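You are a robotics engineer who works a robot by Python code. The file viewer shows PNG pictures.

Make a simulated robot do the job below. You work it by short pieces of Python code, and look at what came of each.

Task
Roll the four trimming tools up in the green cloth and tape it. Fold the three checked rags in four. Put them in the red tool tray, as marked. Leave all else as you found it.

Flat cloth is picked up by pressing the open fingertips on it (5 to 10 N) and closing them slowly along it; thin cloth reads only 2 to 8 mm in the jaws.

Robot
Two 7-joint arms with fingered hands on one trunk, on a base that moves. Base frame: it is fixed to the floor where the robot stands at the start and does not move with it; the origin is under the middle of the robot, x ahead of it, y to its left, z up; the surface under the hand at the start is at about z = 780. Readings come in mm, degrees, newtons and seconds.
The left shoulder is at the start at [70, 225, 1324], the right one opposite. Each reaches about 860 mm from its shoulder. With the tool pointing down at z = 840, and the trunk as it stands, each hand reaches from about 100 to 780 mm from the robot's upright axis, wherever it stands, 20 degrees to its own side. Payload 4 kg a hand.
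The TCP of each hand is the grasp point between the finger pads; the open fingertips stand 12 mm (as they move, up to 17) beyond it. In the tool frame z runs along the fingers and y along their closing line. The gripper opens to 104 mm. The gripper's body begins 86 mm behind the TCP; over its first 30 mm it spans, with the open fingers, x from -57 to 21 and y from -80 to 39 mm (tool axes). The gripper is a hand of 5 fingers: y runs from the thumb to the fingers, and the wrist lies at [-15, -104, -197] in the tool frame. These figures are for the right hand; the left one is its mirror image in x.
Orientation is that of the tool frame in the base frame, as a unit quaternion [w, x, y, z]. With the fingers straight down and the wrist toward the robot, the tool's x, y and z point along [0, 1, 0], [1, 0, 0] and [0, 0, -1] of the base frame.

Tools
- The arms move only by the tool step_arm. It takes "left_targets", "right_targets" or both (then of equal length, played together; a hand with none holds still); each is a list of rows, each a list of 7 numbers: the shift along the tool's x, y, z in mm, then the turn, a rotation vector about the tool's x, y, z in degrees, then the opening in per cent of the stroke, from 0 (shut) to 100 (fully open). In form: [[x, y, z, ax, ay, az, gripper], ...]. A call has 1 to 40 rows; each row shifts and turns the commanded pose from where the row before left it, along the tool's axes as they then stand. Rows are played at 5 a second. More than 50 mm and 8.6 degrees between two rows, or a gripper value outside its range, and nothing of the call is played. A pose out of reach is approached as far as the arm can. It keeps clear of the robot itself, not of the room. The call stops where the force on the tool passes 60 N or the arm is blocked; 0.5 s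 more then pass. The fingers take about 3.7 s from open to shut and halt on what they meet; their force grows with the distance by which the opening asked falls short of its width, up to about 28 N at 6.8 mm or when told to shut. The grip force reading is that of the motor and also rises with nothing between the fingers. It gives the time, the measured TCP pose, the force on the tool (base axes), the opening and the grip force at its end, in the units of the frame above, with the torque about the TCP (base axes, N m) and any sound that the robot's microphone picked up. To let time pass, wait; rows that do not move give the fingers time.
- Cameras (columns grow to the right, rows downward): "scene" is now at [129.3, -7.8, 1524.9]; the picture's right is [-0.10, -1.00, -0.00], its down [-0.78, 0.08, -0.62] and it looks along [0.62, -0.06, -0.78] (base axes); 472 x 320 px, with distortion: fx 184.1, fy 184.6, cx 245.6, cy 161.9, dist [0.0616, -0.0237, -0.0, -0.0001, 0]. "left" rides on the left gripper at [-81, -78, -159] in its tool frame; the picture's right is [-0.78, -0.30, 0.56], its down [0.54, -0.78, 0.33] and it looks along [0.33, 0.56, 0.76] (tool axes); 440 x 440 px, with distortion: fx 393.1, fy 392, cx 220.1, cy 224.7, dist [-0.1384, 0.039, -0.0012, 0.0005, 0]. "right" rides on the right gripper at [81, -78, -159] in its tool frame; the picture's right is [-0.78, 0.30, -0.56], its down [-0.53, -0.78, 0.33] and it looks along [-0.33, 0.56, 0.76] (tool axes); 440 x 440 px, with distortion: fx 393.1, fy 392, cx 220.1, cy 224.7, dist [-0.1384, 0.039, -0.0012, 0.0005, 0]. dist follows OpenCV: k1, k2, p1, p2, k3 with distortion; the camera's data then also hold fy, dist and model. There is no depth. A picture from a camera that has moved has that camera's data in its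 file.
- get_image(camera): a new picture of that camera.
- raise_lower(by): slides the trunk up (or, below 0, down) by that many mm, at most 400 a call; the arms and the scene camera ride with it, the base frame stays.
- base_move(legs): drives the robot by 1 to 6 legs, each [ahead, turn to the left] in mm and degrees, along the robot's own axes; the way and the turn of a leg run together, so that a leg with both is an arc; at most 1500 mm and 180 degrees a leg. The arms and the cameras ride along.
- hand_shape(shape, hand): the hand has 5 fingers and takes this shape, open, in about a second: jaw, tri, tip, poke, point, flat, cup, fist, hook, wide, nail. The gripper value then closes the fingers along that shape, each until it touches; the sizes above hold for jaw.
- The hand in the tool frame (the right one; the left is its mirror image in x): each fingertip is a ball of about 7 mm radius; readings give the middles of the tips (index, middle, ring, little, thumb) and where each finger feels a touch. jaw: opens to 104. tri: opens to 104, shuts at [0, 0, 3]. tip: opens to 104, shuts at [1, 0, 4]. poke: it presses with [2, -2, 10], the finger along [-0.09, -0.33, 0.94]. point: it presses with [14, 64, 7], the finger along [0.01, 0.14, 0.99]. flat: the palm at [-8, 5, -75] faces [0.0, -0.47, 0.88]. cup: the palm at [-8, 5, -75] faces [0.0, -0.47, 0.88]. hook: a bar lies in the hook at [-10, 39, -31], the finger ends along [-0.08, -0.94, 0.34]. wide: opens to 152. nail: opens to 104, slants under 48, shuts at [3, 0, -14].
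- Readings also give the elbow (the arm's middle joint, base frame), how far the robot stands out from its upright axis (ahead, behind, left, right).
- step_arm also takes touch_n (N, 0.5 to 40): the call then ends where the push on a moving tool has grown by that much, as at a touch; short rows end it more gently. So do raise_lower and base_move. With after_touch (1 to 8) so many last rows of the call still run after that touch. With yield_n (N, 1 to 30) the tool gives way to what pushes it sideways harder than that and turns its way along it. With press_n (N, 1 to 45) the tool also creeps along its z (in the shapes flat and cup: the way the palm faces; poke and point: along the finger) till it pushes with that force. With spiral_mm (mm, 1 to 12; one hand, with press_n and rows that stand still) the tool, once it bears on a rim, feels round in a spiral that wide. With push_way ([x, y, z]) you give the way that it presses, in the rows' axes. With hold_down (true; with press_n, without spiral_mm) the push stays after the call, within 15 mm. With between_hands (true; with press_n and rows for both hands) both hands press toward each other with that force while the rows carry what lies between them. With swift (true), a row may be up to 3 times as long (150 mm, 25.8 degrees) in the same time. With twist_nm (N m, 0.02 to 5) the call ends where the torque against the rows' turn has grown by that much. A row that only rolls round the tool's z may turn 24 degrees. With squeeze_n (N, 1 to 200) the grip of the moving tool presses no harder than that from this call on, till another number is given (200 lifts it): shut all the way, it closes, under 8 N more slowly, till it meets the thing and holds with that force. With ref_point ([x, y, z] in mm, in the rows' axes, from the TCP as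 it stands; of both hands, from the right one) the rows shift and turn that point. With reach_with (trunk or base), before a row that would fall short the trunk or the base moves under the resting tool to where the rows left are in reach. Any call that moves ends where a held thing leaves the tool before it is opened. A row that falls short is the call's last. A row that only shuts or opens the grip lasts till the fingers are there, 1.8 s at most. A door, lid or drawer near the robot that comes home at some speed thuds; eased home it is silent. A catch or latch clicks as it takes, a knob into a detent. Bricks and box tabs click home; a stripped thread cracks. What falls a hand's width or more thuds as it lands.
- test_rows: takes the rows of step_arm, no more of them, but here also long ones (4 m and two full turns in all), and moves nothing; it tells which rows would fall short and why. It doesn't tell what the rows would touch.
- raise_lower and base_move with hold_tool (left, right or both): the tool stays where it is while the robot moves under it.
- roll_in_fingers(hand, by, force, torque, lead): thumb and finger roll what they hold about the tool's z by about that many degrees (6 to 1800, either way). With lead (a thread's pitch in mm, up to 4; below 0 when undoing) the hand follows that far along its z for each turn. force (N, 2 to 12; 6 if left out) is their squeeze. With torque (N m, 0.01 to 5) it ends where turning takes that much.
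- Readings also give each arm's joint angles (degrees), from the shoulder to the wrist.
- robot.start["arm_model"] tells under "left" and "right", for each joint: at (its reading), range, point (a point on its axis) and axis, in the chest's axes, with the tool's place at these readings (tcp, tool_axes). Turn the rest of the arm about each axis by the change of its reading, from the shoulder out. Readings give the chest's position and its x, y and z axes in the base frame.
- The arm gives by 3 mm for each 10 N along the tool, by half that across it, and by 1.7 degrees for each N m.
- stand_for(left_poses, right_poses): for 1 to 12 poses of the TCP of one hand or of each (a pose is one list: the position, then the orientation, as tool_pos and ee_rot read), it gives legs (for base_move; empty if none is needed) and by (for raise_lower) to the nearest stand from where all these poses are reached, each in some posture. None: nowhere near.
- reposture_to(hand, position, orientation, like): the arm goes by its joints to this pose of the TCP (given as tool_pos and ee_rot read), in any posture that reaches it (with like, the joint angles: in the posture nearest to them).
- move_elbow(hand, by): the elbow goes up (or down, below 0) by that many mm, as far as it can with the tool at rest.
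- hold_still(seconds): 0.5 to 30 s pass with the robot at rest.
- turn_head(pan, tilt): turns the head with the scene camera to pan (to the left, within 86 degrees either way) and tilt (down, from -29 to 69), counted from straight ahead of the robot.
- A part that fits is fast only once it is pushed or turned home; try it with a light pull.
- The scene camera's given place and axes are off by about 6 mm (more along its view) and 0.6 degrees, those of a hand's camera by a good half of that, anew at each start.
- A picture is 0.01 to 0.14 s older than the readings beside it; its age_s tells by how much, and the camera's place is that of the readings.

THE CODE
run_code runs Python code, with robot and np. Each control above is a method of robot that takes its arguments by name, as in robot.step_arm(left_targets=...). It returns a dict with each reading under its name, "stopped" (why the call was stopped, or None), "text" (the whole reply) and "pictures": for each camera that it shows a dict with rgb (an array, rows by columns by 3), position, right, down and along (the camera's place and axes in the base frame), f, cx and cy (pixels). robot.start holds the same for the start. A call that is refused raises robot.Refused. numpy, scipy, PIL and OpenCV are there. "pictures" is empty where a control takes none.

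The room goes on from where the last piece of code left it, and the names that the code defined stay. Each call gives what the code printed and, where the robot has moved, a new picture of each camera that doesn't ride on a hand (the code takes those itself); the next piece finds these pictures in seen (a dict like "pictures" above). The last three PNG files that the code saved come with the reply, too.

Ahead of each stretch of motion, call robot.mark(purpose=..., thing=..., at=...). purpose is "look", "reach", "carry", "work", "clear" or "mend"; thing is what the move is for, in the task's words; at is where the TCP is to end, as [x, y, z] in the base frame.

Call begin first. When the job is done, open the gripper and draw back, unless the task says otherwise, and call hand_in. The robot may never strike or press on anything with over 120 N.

Request:
begin()

```text
The code runs in /workdir/runs/start0.
time: 0.0
left_tool_pos: [536.6, 125.7, 1374.7]
left_ee_rot: [-0.001, 0.706, 0.708, -0.001]
left_force: [0.0, 0.0, 0.0]
left_wrist_torque: [0.0, 0.0, 0.0]
left_finger_gap: 103.7
left_grip_force: 0.1
left_shape: jaw
left_fingertips: [[-5.9, 57.7, 2.7], [10.7, 59.5, 4.3], [28.0, 59.8, 0.1], [42.8, 56.5, -19.3], [0.7, -59.2, 1.5]]
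left_joint angles: [114.7, 35.7, -77.0, 98.8, 81.1, -97.1, 61.5]
left_elbow: [322.0, 402.0, 1445.0]
right_tool_pos: [395.8, -346.8, 1401.8]
right_ee_rot: [0.002, 0.708, 0.706, 0.001]
right_force: [0.0, 0.0, 0.0]
right_wrist_torque: [0.0, 0.0, 0.0]
right_finger_gap: 103.7
right_grip_force: 0.3
right_shape: jaw
right_fingertips: [[5.9, 58.7, 2.7], [-11.1, 58.9, 4.7], [-27.6, 58.9, 0.3], [-42.9, 56.9, -18.9], [-0.3, -59.0, 2.0]]
right_joint angles: [147.0, 76.0, -96.5, 115.1, -80.3, 99.5, -140.4]
right_elbow: [126.0, -540.0, 1406.0]
trunk travel left (down, up): [-819.0, 121.0]
robot x, y, heading: [-2.6, 0.3, 0.1]
stands out: [610.0, 270.0, 470.0, 610.0]
chest position: [0.3, -0.1, 1324.1]
chest axes: [[1.0, 0.0, -0.0002], [0.0, 1.0, 0.0001], [0.0002, -0.0001, 1.0]]
head pan, tilt: [-5.5, 51.4]
at 0 s; pictures: scene
```

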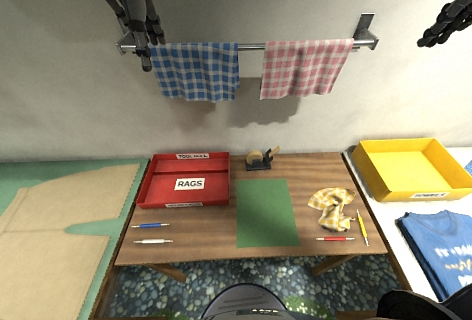

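```python
from PIL import Image
import cv2, json
print(robot.start.keys())
print([m for m in dir(robot) if not m.startswith('_')])
p=robot.start['pictures']['scene']
print({k:v for k,v in p.items() if k!='rgb'})
im=Image.fromarray(p['rgb']); im.resize((472*3,320*3),Image.LANCZOS).save('s.png')
for c in ['left','right']:
    r=robot.get_image(camera=c)
    print(r.keys())
    q=r['pictures'][c]
    print({k:v for k,v in q.items() if k!='rgb'})
    Image.fromarray(q['rgb']).resize((880,880),Image.LANCZOS).save(c+'.png')
print(json.dumps(robot.start['arm_model']))
```

```text
dict_keys(['stopped', 'text', 'time', 'left_tool_pos', 'left_ee_rot', 'left_force', 'left_wrist_torque', 'left_finger_gap', 'left_grip_force', 'left_shape', 'left_fingertips', 'left_joint angles', 'left_elbow', 'right_tool_pos', 'right_ee_rot', 'right_force', 'right_wrist_torque', 'right_finger_gap', 'right_grip_force', 'right_shape', 'right_fingertips', 'right_joint angles', 'right_elbow', 'trunk travel left (down, up)', 'robot x, y, heading', 'stands out', 'chest position', 'chest axes', 'head pan, tilt', 'pictures', 'arm_model'])
['Refused', 'start']
{'position': array([ 129.3,   -7.8, 1524.9]), 'right': array([-9.650e-02, -9.953e-01, -1.000e-04]), 'down': array([-0.7776,  0.0754, -0.6242]), 'along': array([ 0.6213, -0.0602, -0.7812]), 'f': 184.1, 'cx': 245.6, 'cy': 161.9, 'fy': 184.6, 'dist': array([ 0.0616, -0.0237, -0.    , -0.0001,  0.    ]), 'model': 'radial', 'age_s': 0.038}
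dict_keys(['stopped', 'text', 'taken', 'pictures'])
{'position': array([ 459. ,   44.7, 1533.7]), 'right': array([-0.2953, -0.7768, -0.5562]), 'down': array([-0.7781,  0.5334, -0.3318]), 'along': array([ 0.5544,  0.3348, -0.7619]), 'f': 393.1, 'cx': 220.1, 'cy': 224.7, 'fy': 392.0, 'dist': array([-0.1384,  0.039 , -0.0012,  0.0005,  0.    ]), 'model': 'radial', 'age_s': 0.051}
dict_keys(['stopped', 'text', 'taken', 'pictures'])
{'position': array([ 317.7, -264.7, 1559.9]), 'right': array([ 0.2937, -0.7757,  0.5586]), 'down': array([-0.7759, -0.5347, -0.3346]), 'along': array([ 0.5583, -0.3352, -0.7589]), 'f': 393.1, 'cx': 220.1, 'cy': 224.7, 'fy': 392.0, 'dist': array([-0.1384,  0.039 , -0.0012,  0.0005,  0.    ]), 'model': 'radial', 'age_s': 0.048}
{"left": {"at": [114.72, 35.73, -77.05, 98.85, 81.05, -97.12, 61.51], "range": [[-66.0, 170.0], [-23.0, 147.0], [-147.0, 147.0], [2.0, 144.0], [-164.0, 164.0], [-115.0, 115.0], [-172.0, 172.0]], "point": [[69.7, 155.1, 0.1], [69.7, 225.1, 0.1], [142.7, 283.0, 33.7], [321.5, 402.0, 121.0], [367.6, 324.7, 167.2], [431.8, 141.0, 248.2], [464.9, 141.0, 204.2]], "axis": [[0.0, -1.0, 0.0001], [-0.4184, 0.0001, 0.9082], [-0.7373, -0.5841, -0.3396], [0.5267, -0.182, -0.8304], [-0.3047, 0.8715, -0.3843], [-0.702, -0.4782, -0.5278], [-0.601, 0.0, 0.7993]], "slides": [false, false, false, false, false, false, false], "tcp": [536.1, 125.9, 50.8], "tool_axes": [[-0.0011, 1.0, -0.0009], [1.0, 0.0011, -0.0011], [-0.0011, -0.0009, -1.0]]}, "right": {"at": [146.96, 76.05, -96.5, 115.06, -80.33, 99.54, -140.45], "range": [[-66.0, 170.0], [-23.0, 147.0], [-147.0, 147.0], [2.0, 144.0], [-164.0, 164.0], [-115.0, 115.0], [-172.0, 172.0]], "point": [[69.7, -154.9, 0.1], [69.7, -224.9, 0.1], [82.7, -320.9, 20.1], [125.5, -540.3, 81.8], [183.4, -493.6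, 150.4], [290.1, -361.1, 274.9], [323.4, -361.2, 231.1]], "axis": [[0.0, -1.0, 0.0001], [0.8384, -0.0001, -0.5451], [0.1314, -0.9705, 0.2022], [-0.7731, 0.0274, 0.6337], [0.5064, 0.6282, 0.5907], [-0.5063, 0.7711, -0.386], [0.6044, -0.0019, -0.7966]], "slides": [false, false, false, false, false, false, false], "tcp": [395.2, -346.6, 78.0], "tool_axes": [[0.0012, 1.0, -0.0015], [1.0, -0.0012, 0.0033], [0.0033, -0.0015, -1.0]]}}
at 0 s; pictures: s.png, left.png, right.png
```

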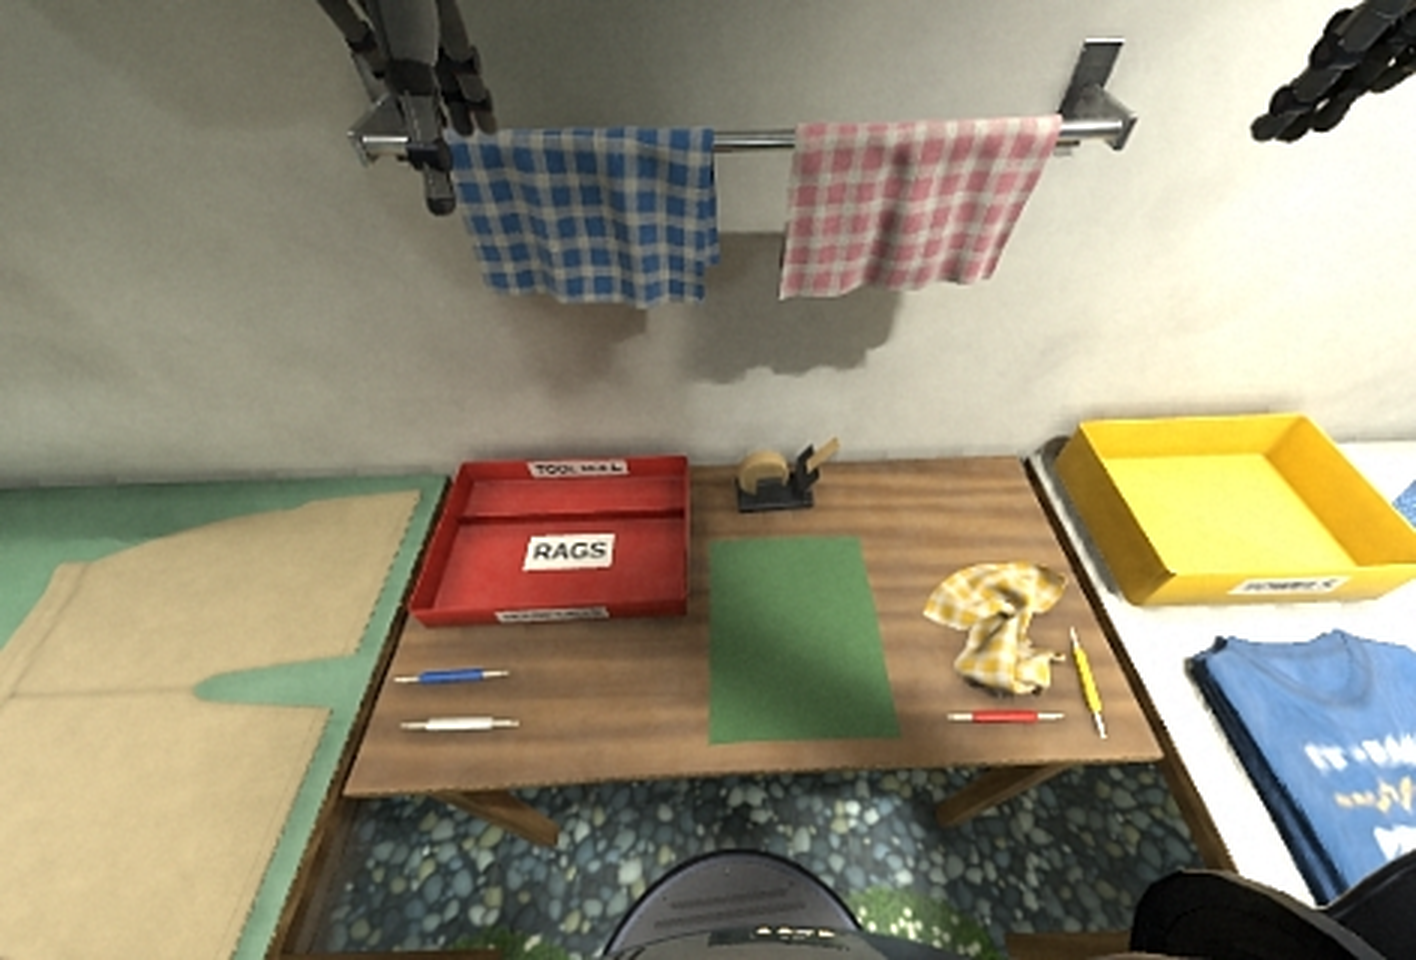

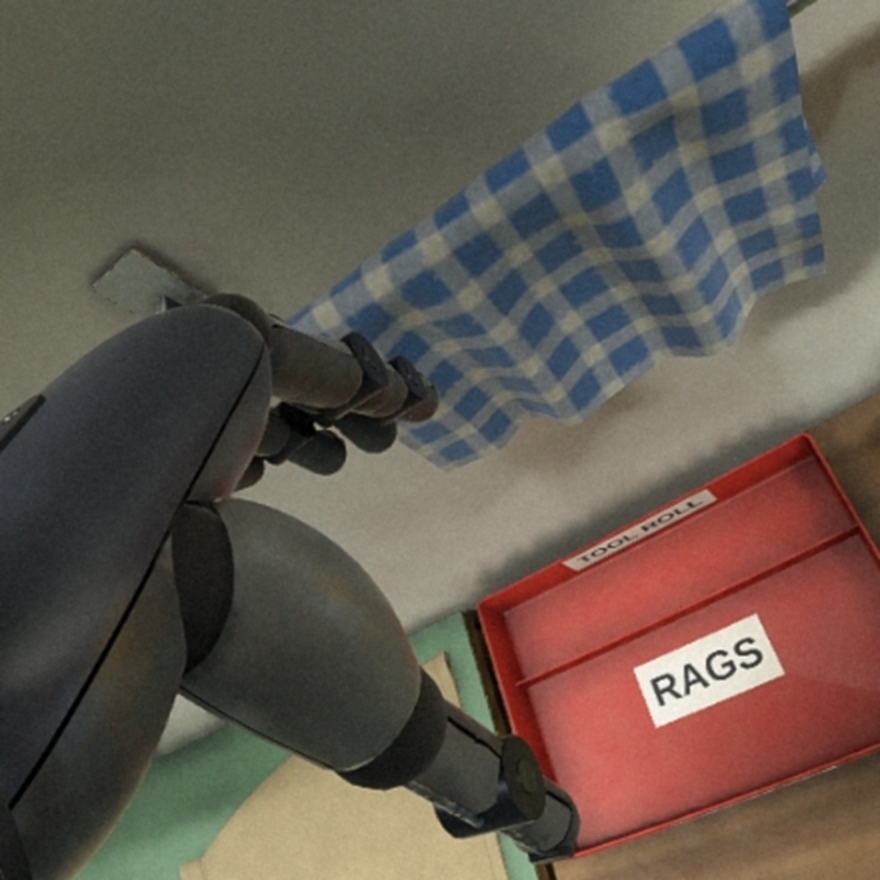

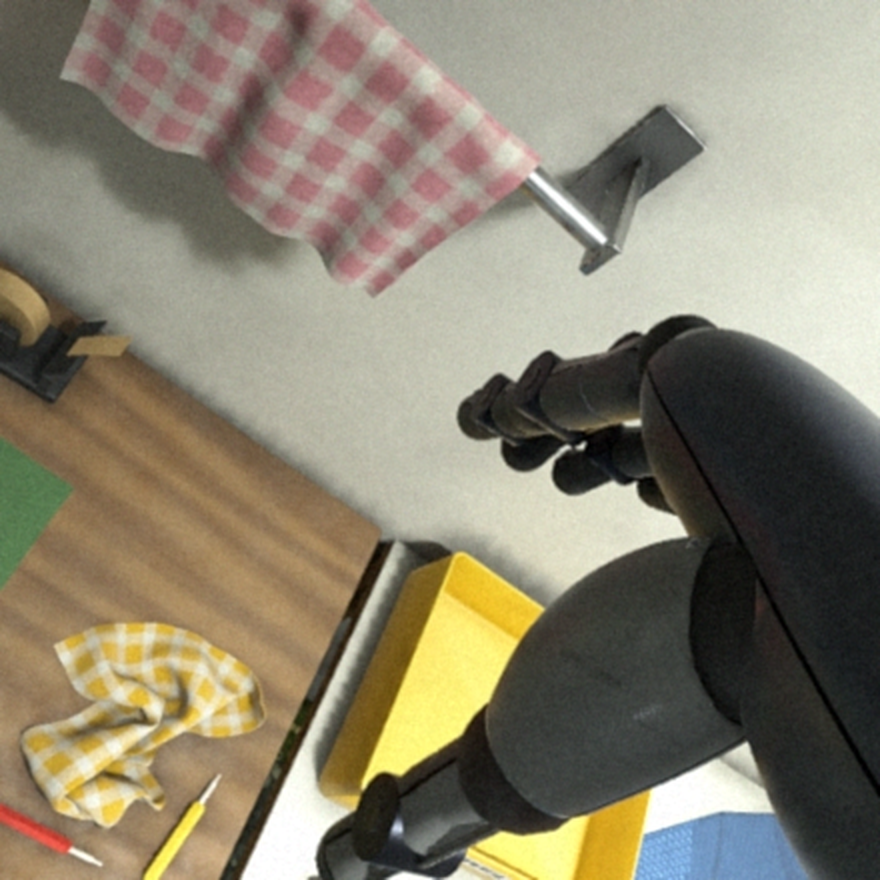

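```python
open('/workdir/runs/start0/lib.py','w').write('''
import numpy as np, cv2
from PIL import Image, ImageDraw
from scipy.spatial.transform import Rotation as Rot
def K(p): return np.array([[p['f'],0,p['cx']],[0,p.get('fy',p['f']),p['cy']],[0,0,1.]])
def Rc(p): return np.array([p['right'],p['down'],p['along']],float)
def proj(p,X):
    X=np.asarray(X,float); sh=X.shape[:-1]
    c=(X.reshape(-1,3)-p['position'])@Rc(p).T
    z=np.where(c[:,2]>1,c[:,2],np.nan)
    x=c[:,0]/z;y=c[:,1]/z;r2=x*x+y*y
    k1,k2,p1,p2,k3=p['dist']
    r2=np.where(r2<(2.7 if p['f']<300 else 1.2),r2,np.nan)
    d=1+k1*r2+k2*r2*r2+k3*r2**3
    xd=x*d+2*p1*x*y+p2*(r2+2*x*x); yd=y*d+p1*(r2+2*y*y)+2*p2*x*y
    return np.stack([p['f']*xd+p['cx'],p['fy']*yd+p['cy']],-1).reshape(sh+(2,))
def ray(p,u,v):
    n=cv2.undistortPointsIter(np.array([[[u,v]]],float),K(p),np.array(p['dist'],float),None,None,(3,100,1e-9))[0,0]
    d=Rc(p).T@np.array([n[0],n[1],1.]); return d/np.linalg.norm(d)
def hit(p,u,v,z=780,ax=2):
    d=ray(p,u,v); return p['position']+d*(z-p['position'][ax])/d[ax]
def tri(*obs):
    A=np.zeros((3,3));b=np.zeros(3);L=[]
    for p,u,v in obs:
        d=ray(p,u,v);M=np.eye(3)-np.outer(d,d);A+=M;b+=M@p['position'];L.append((M,p['position']))
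    X=np.linalg.solve(A,b)
    return X.round(1),[round(float(np.linalg.norm(M@(X-o))),1) for M,o in L]
def ortho(p,x0,x1,y0,y1,z=780,s=2,grid=50,name=None):
    xs=x1-(np.arange(int((x1-x0)*s))+.5)/s; ys=y1-(np.arange(int((y1-y0)*s))+.5)/s
    X,Y=np.meshgrid(xs,ys,indexing='ij')
    uv=np.nan_to_num(proj(p,np.stack([X,Y,np.full_like(X,z)],-1)),nan=-10).astype(np.float32)
    o=cv2.remap(np.ascontiguousarray(p['rgb']),uv[...,0],uv[...,1],cv2.INTER_CUBIC)
    im=Image.fromarray(o)
    if grid:
        d=ImageDraw.Draw(im,'RGBA')
        for x in range(int(np.ceil(x0/grid))*grid,int(x1)+1,grid):
            r=(x1-x)*s; d.line([(0,r),(im.width,r)],fill=(0,255,255,70)); d.text((2,r),str(x),fill=(255,255,255,255))
        for y in range(int(np.ceil(y0/grid))*grid,int(y1)+1,grid):
            c=(y1-y)*s; d.line([(c,0),(c,im.height)],fill=(0,255,255,70)); d.text((c+2,2),str(y),fill=(255,255,255,255))
    if name: im.save(name)
    return im
def crop(p,u0,v0,u1,v1,s=6,name=None,grid=10,pts=None,gain=1):
    a=np.clip(p['rgb'][v0:v1,u0:u1].astype(float)*gain,0,255).astype(np.uint8)
    im=Image.fromarray(a).resize(((u1-u0)*s,(v1-v0)*s),Image.BICUBIC)
    d=ImageDraw.Draw(im,'RGBA')
    if grid:
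        for u in range(int(np.ceil(u0/grid))*grid,u1,grid):
            c=(u-u0+.5)*s; d.line([(c,0),(c,im.height)],fill=(0,255,255,45)); d.text((c+2,2),str(u),fill=(0,255,255,255))
        for v in range(int(np.ceil(v0/grid))*grid,v1,grid):
            r=(v-v0+.5)*s; d.line([(0,r),(im.width,r)],fill=(0,255,255,45)); d.text((2,r),str(v),fill=(0,255,255,255))
    if pts is not None:
        for q in proj(p,np.array(pts,float)):
            if np.isnan(q[0]): continue
            c=(q[0]-u0+.5)*s;r=(q[1]-v0+.5)*s; d.ellipse([c-3,r-3,c+3,r+3],outline=(255,0,255,255))
    if name: im.save(name)
    return im
def q2R(q): return Rot.from_quat([q[1],q[2],q[3],q[0]]).as_matrix()
def R2q(R):
    q=Rot.from_matrix(R).as_quat(); return [q[3],q[0],q[1],q[2]]
''')
exec(open('/workdir/runs/start0/lib.py').read())
np.set_printoptions(precision=1,suppress=True,linewidth=160)
def pic(c,n=4):
    ps=[robot.get_image(camera=c)['pictures'][c] for i in range(n)]
    p=dict(ps[-1]); p['rgb']=np.mean([q['rgb'] for q in ps],0).round().astype(np.uint8); return p
S0=pic('scene',8);L0=pic('left',6);R0=pic('right',6)
ortho(S0,200,850,-650,550,s=1.2,name='a.png')
crop(S0,230,135,300,185,s=14,name='b.png')
crop(R0,0,120,110,230,s=8,name='c.png')
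```

```text
at 0 s; pictures: a.png, b.png, c.png
```

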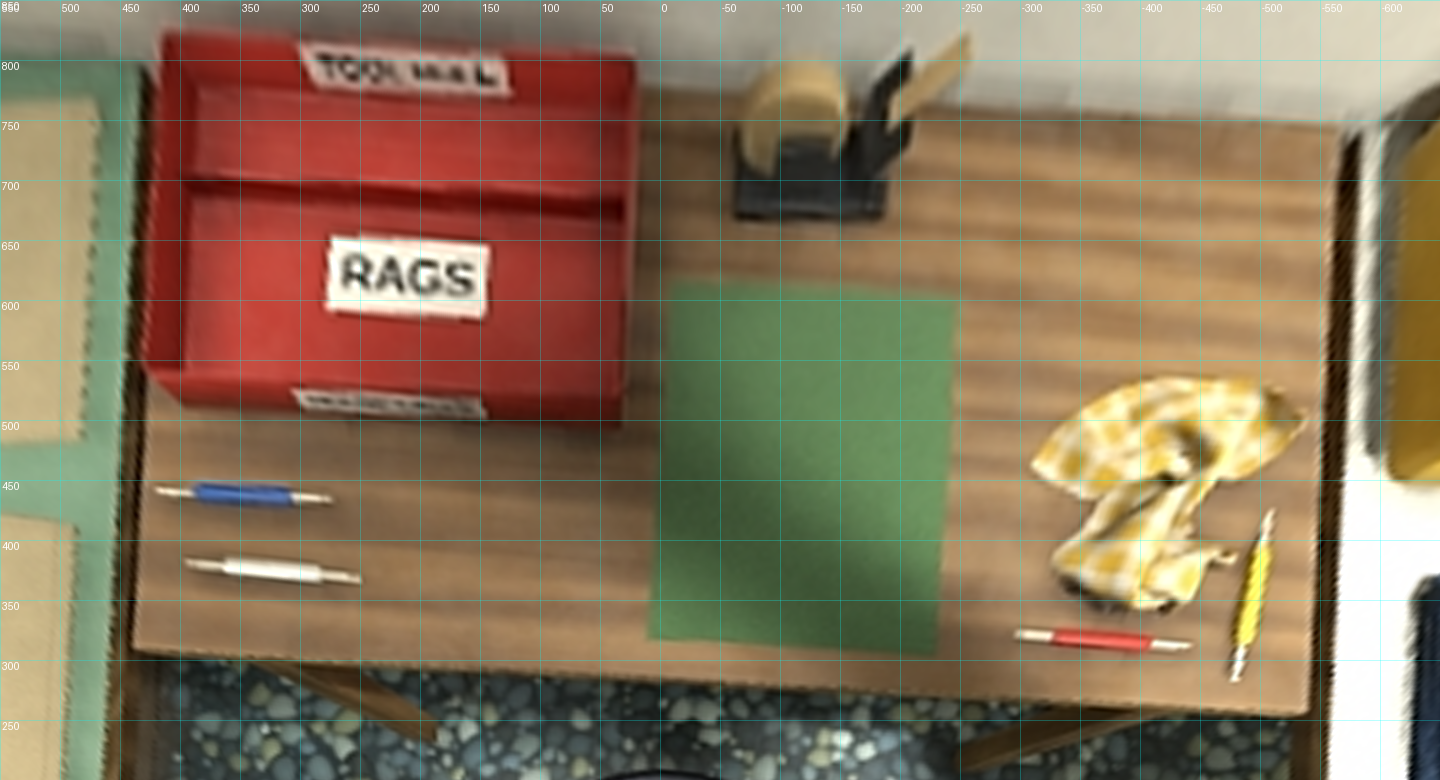

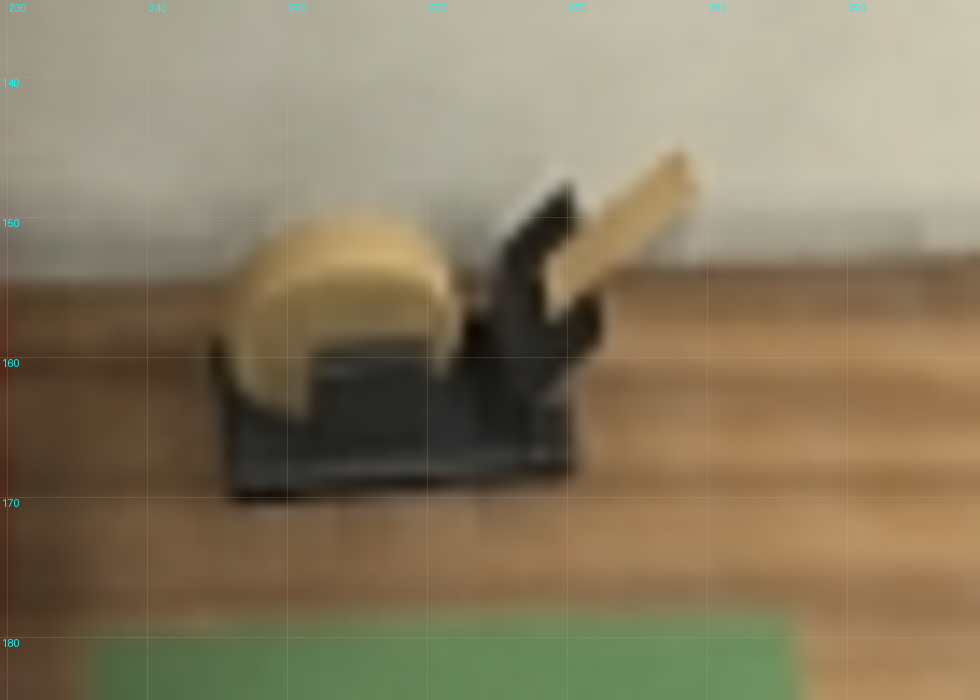

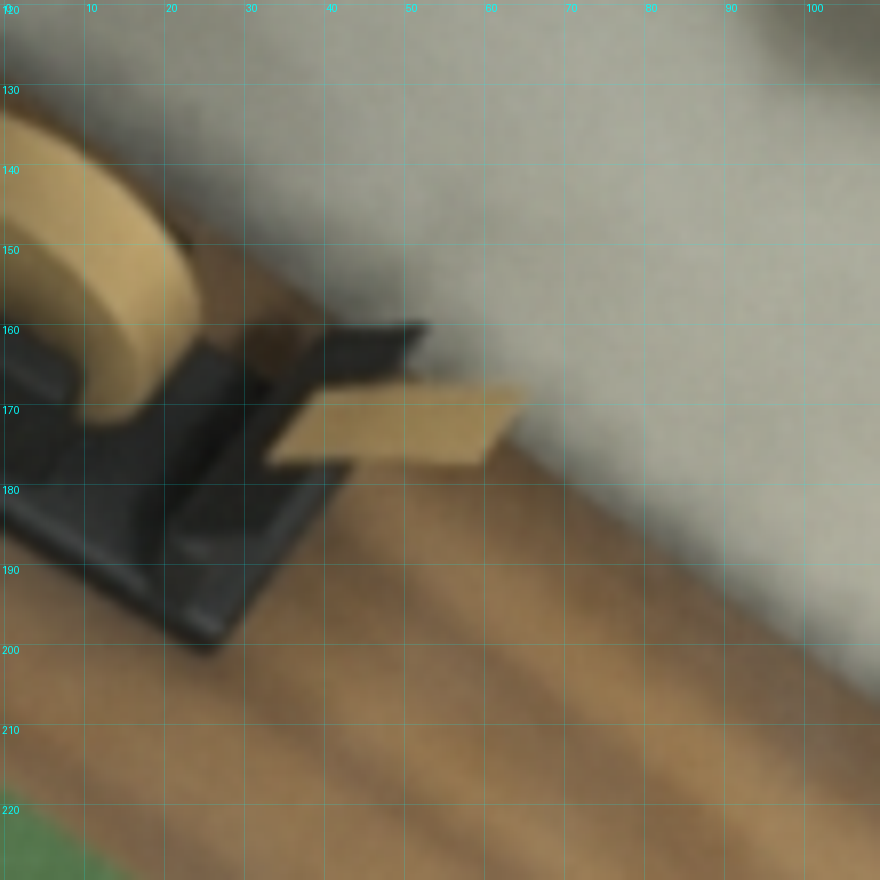

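```python
crop(S0,110,5,250,110,s=9,name='a.png')
crop(S0,250,5,390,110,s=9,name='b.png')
crop(S0,125,140,240,215,s=11,name='c.png')
print('tape', tri((S0,268.3,153.3),(R0,39.2,168)), tri((S0,268.9,157.2),(R0,32.7,177.3)), tri((S0,278.2,145),(R0,66,167.5)), tri((S0,279.5,148.5),(R0,59.5,177.3)))
print('ramp', tri((S0,270.2,147.4),(R0,53.3,159.8)))
print('green', tri((S0,286.3,178.2),(R0,36.5,244.5)))
```

```text
tape (array([ 715.6, -179.1,  838.5]), [2.6, 2.6]) (array([ 693.8, -179.1,  833.8]), [3.2, 3.2]) (array([ 720.6, -222.6,  887.8]), [2.5, 2.5]) (array([ 694. , -223.2,  891.1]), [3.3, 3.3])
ramp (array([ 741.1, -192. ,  852.1]), [3.0, 3.0])
green (array([ 603. , -254.5,  774.7]), [3.5, 3.5])
at 0 s; pictures: a.png, b.png, c.png
```

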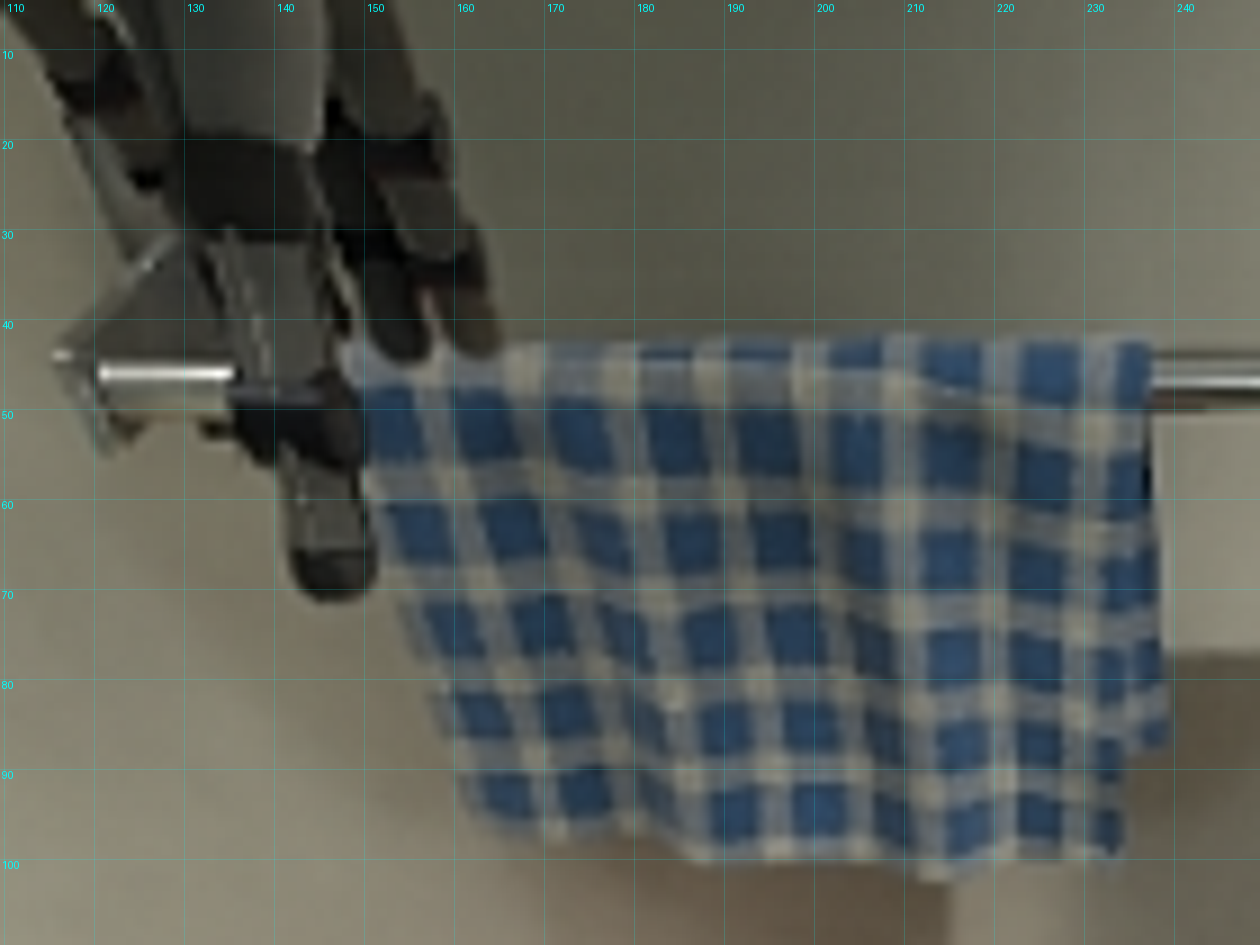

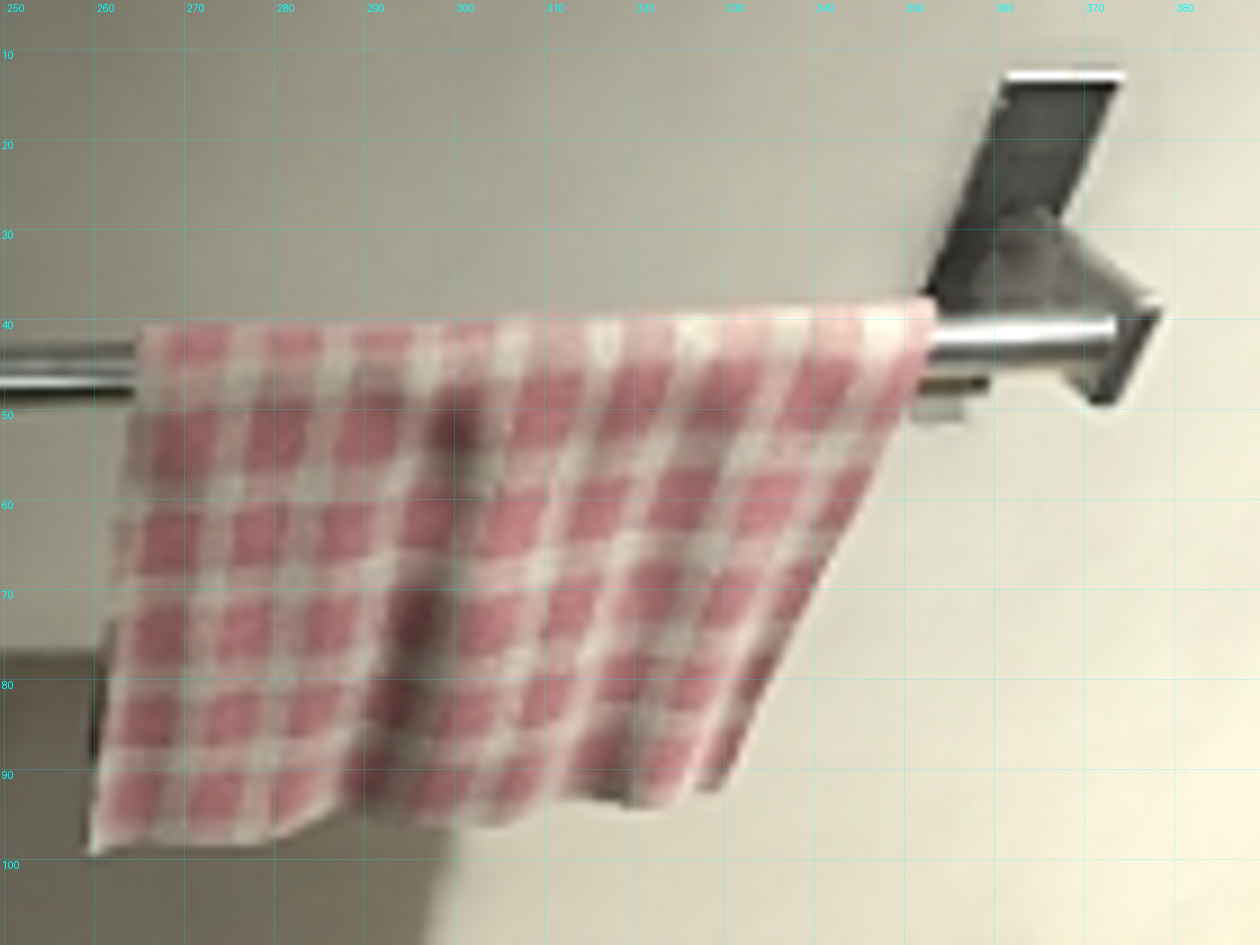

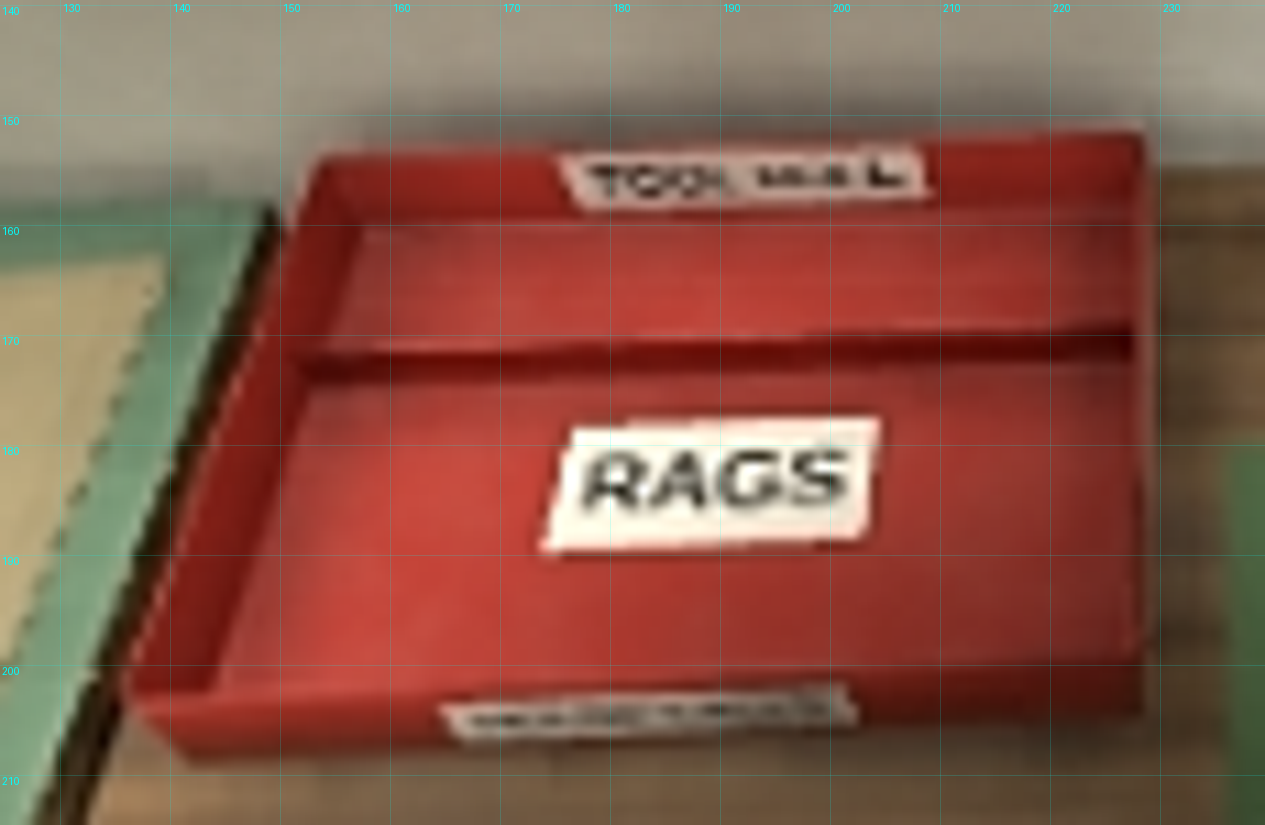

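```python
crop(L0,130,0,440,250,s=4,name='a.png',grid=20)
crop(R0,10,0,360,160,s=4,name='b.png',grid=20)
crop(L0,220,200,440,440,s=4,name='c.png',grid=20)
```

```text
at 0 s; pictures: a.png, b.png, c.png
```

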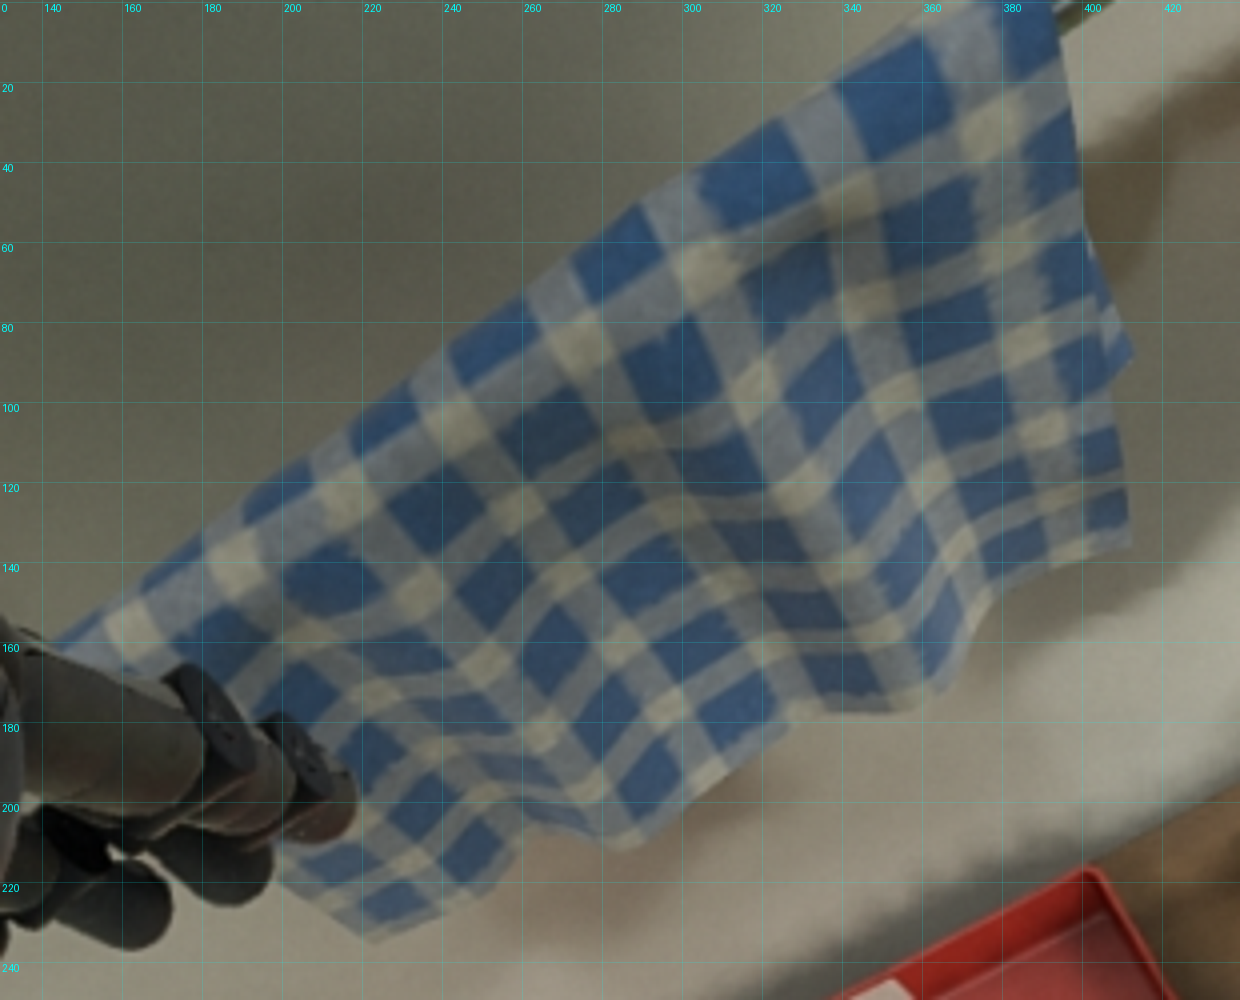

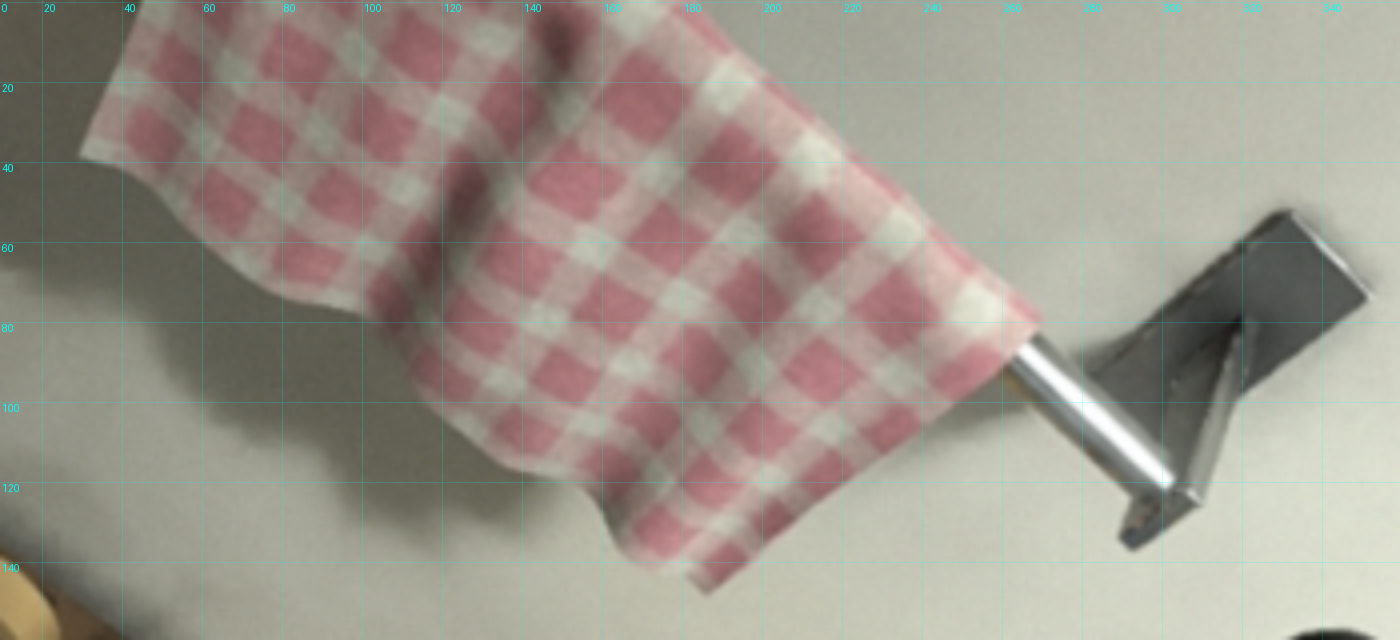

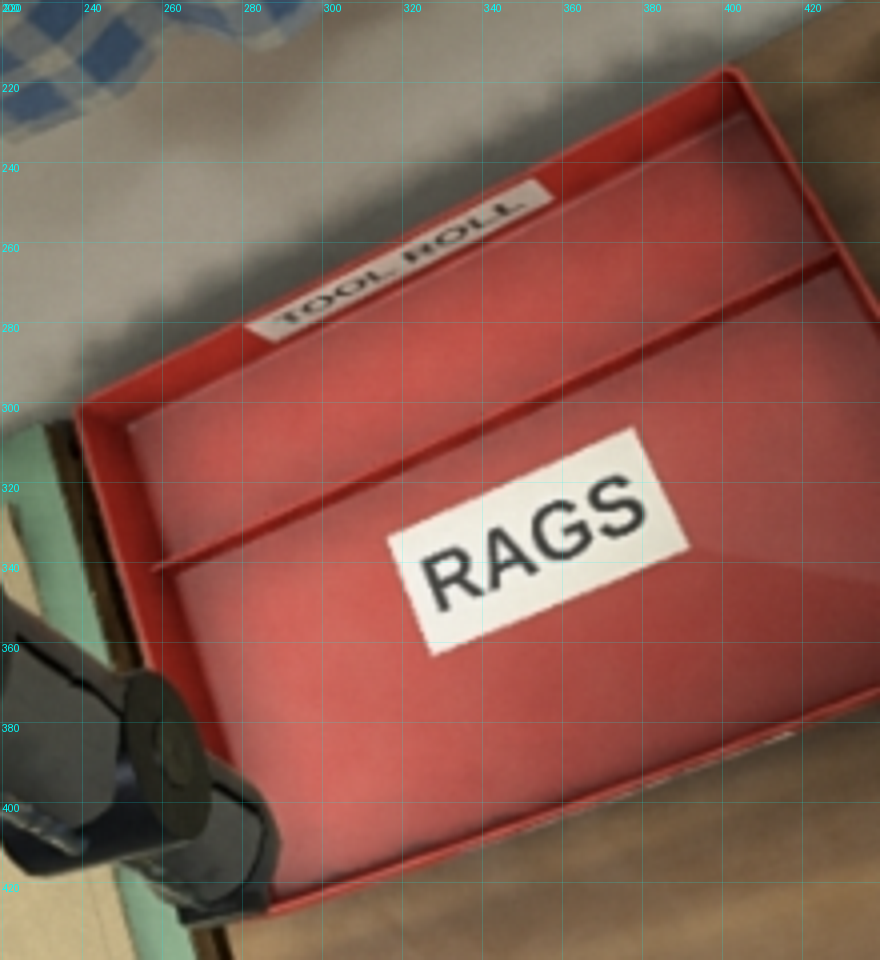

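```python
M={'blueBR':((234.3,100),(412.2,136)),'blueBL':((161.5,95.5),(222,235.3)),'blueBackR':((239,87.3),(412.7,88.5)),
'trayFL':((153.6,153.7),(238.5,301.5)),'trayFR':((228.6,151.5),(401.7,216)),
'lblTL':((176.6,178.5),(316,334)),'lblTR':((204.5,177.4),(377.8,306)),'lblBR':((203,188.4),(392,336.2)),'lblBL':((173.6,189.7),(327.5,363.4)),
'trayFLin':((157.5,160.2),(251.5,306)),'divL':((150.8,171.6),(257.3,341.6)),'divR':((227.6,168.8),(429,262.5))}
for k,(a,b) in M.items(): print(k,tri((S0,)+a,(L0,)+b))
N={'pinkBL':((259.6,99.5),(29,38.3)),'pinkBR':((329.3,92.5),(186,148.4)),'pinkTR':((353.5,38),(270,79)),'brTR':((374.5,12.8),(352,74)),'brTL':((361,12.8),(332,52)),'brF':((378.5,38.8),(310,125))}
for k,(a,b) in N.items(): print(k,tri((S0,)+a,(R0,)+b))
ortho(R0,280,640,-560,-230,s=3,name='a.png')
```

```text
blueBR (array([ 680.3,  -24.1, 1168.8]), [1.1, 1.1])
blueBL (array([ 699.7,  206. , 1183.7]), [4.7, 4.7])
blueBackR (array([ 704.3,  -44.8, 1200.2]), [3.5, 3.5])
trayFL (array([779.4, 383. , 827.2]), [4.0, 4.0])
trayFR (array([755.3,  15.1, 832.7]), [2.6, 2.6])
lblTL (array([656.8, 272.4, 774. ]), [3.5, 3.5])
lblTR (array([648.1, 139.3, 777. ]), [3.3, 3.3])
lblBR (array([587.8, 143.4, 776. ]), [3.5, 3.5])
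lblBL (array([595.9, 276.7, 773.6]), [4.5, 4.5])
trayFLin (array([774.7, 379.3, 781.7]), [4.8, 4.8])
divL (array([692.4, 388.7, 797.2]), [4.5, 4.5])
divR (array([661.9,  22.7, 814.4]), [4.9, 4.9])
pinkBL (array([ 681.7, -110.5, 1161.9]), [2.1, 2.1])
pinkBR (array([ 677.5, -348.1, 1173.3]), [3.0, 3.0])
pinkTR (array([ 689.3, -361.1, 1327.6]), [1.3, 1.3])
brTR (array([ 772.3, -447.1, 1359.3]), [2.1, 2.1])
brTL (array([ 780.3, -411.2, 1358.2]), [2.6, 2.6])
brF (array([ 677.3, -427. , 1325.9]), [2.2, 2.2])
at 0 s; pictures: a.png
```

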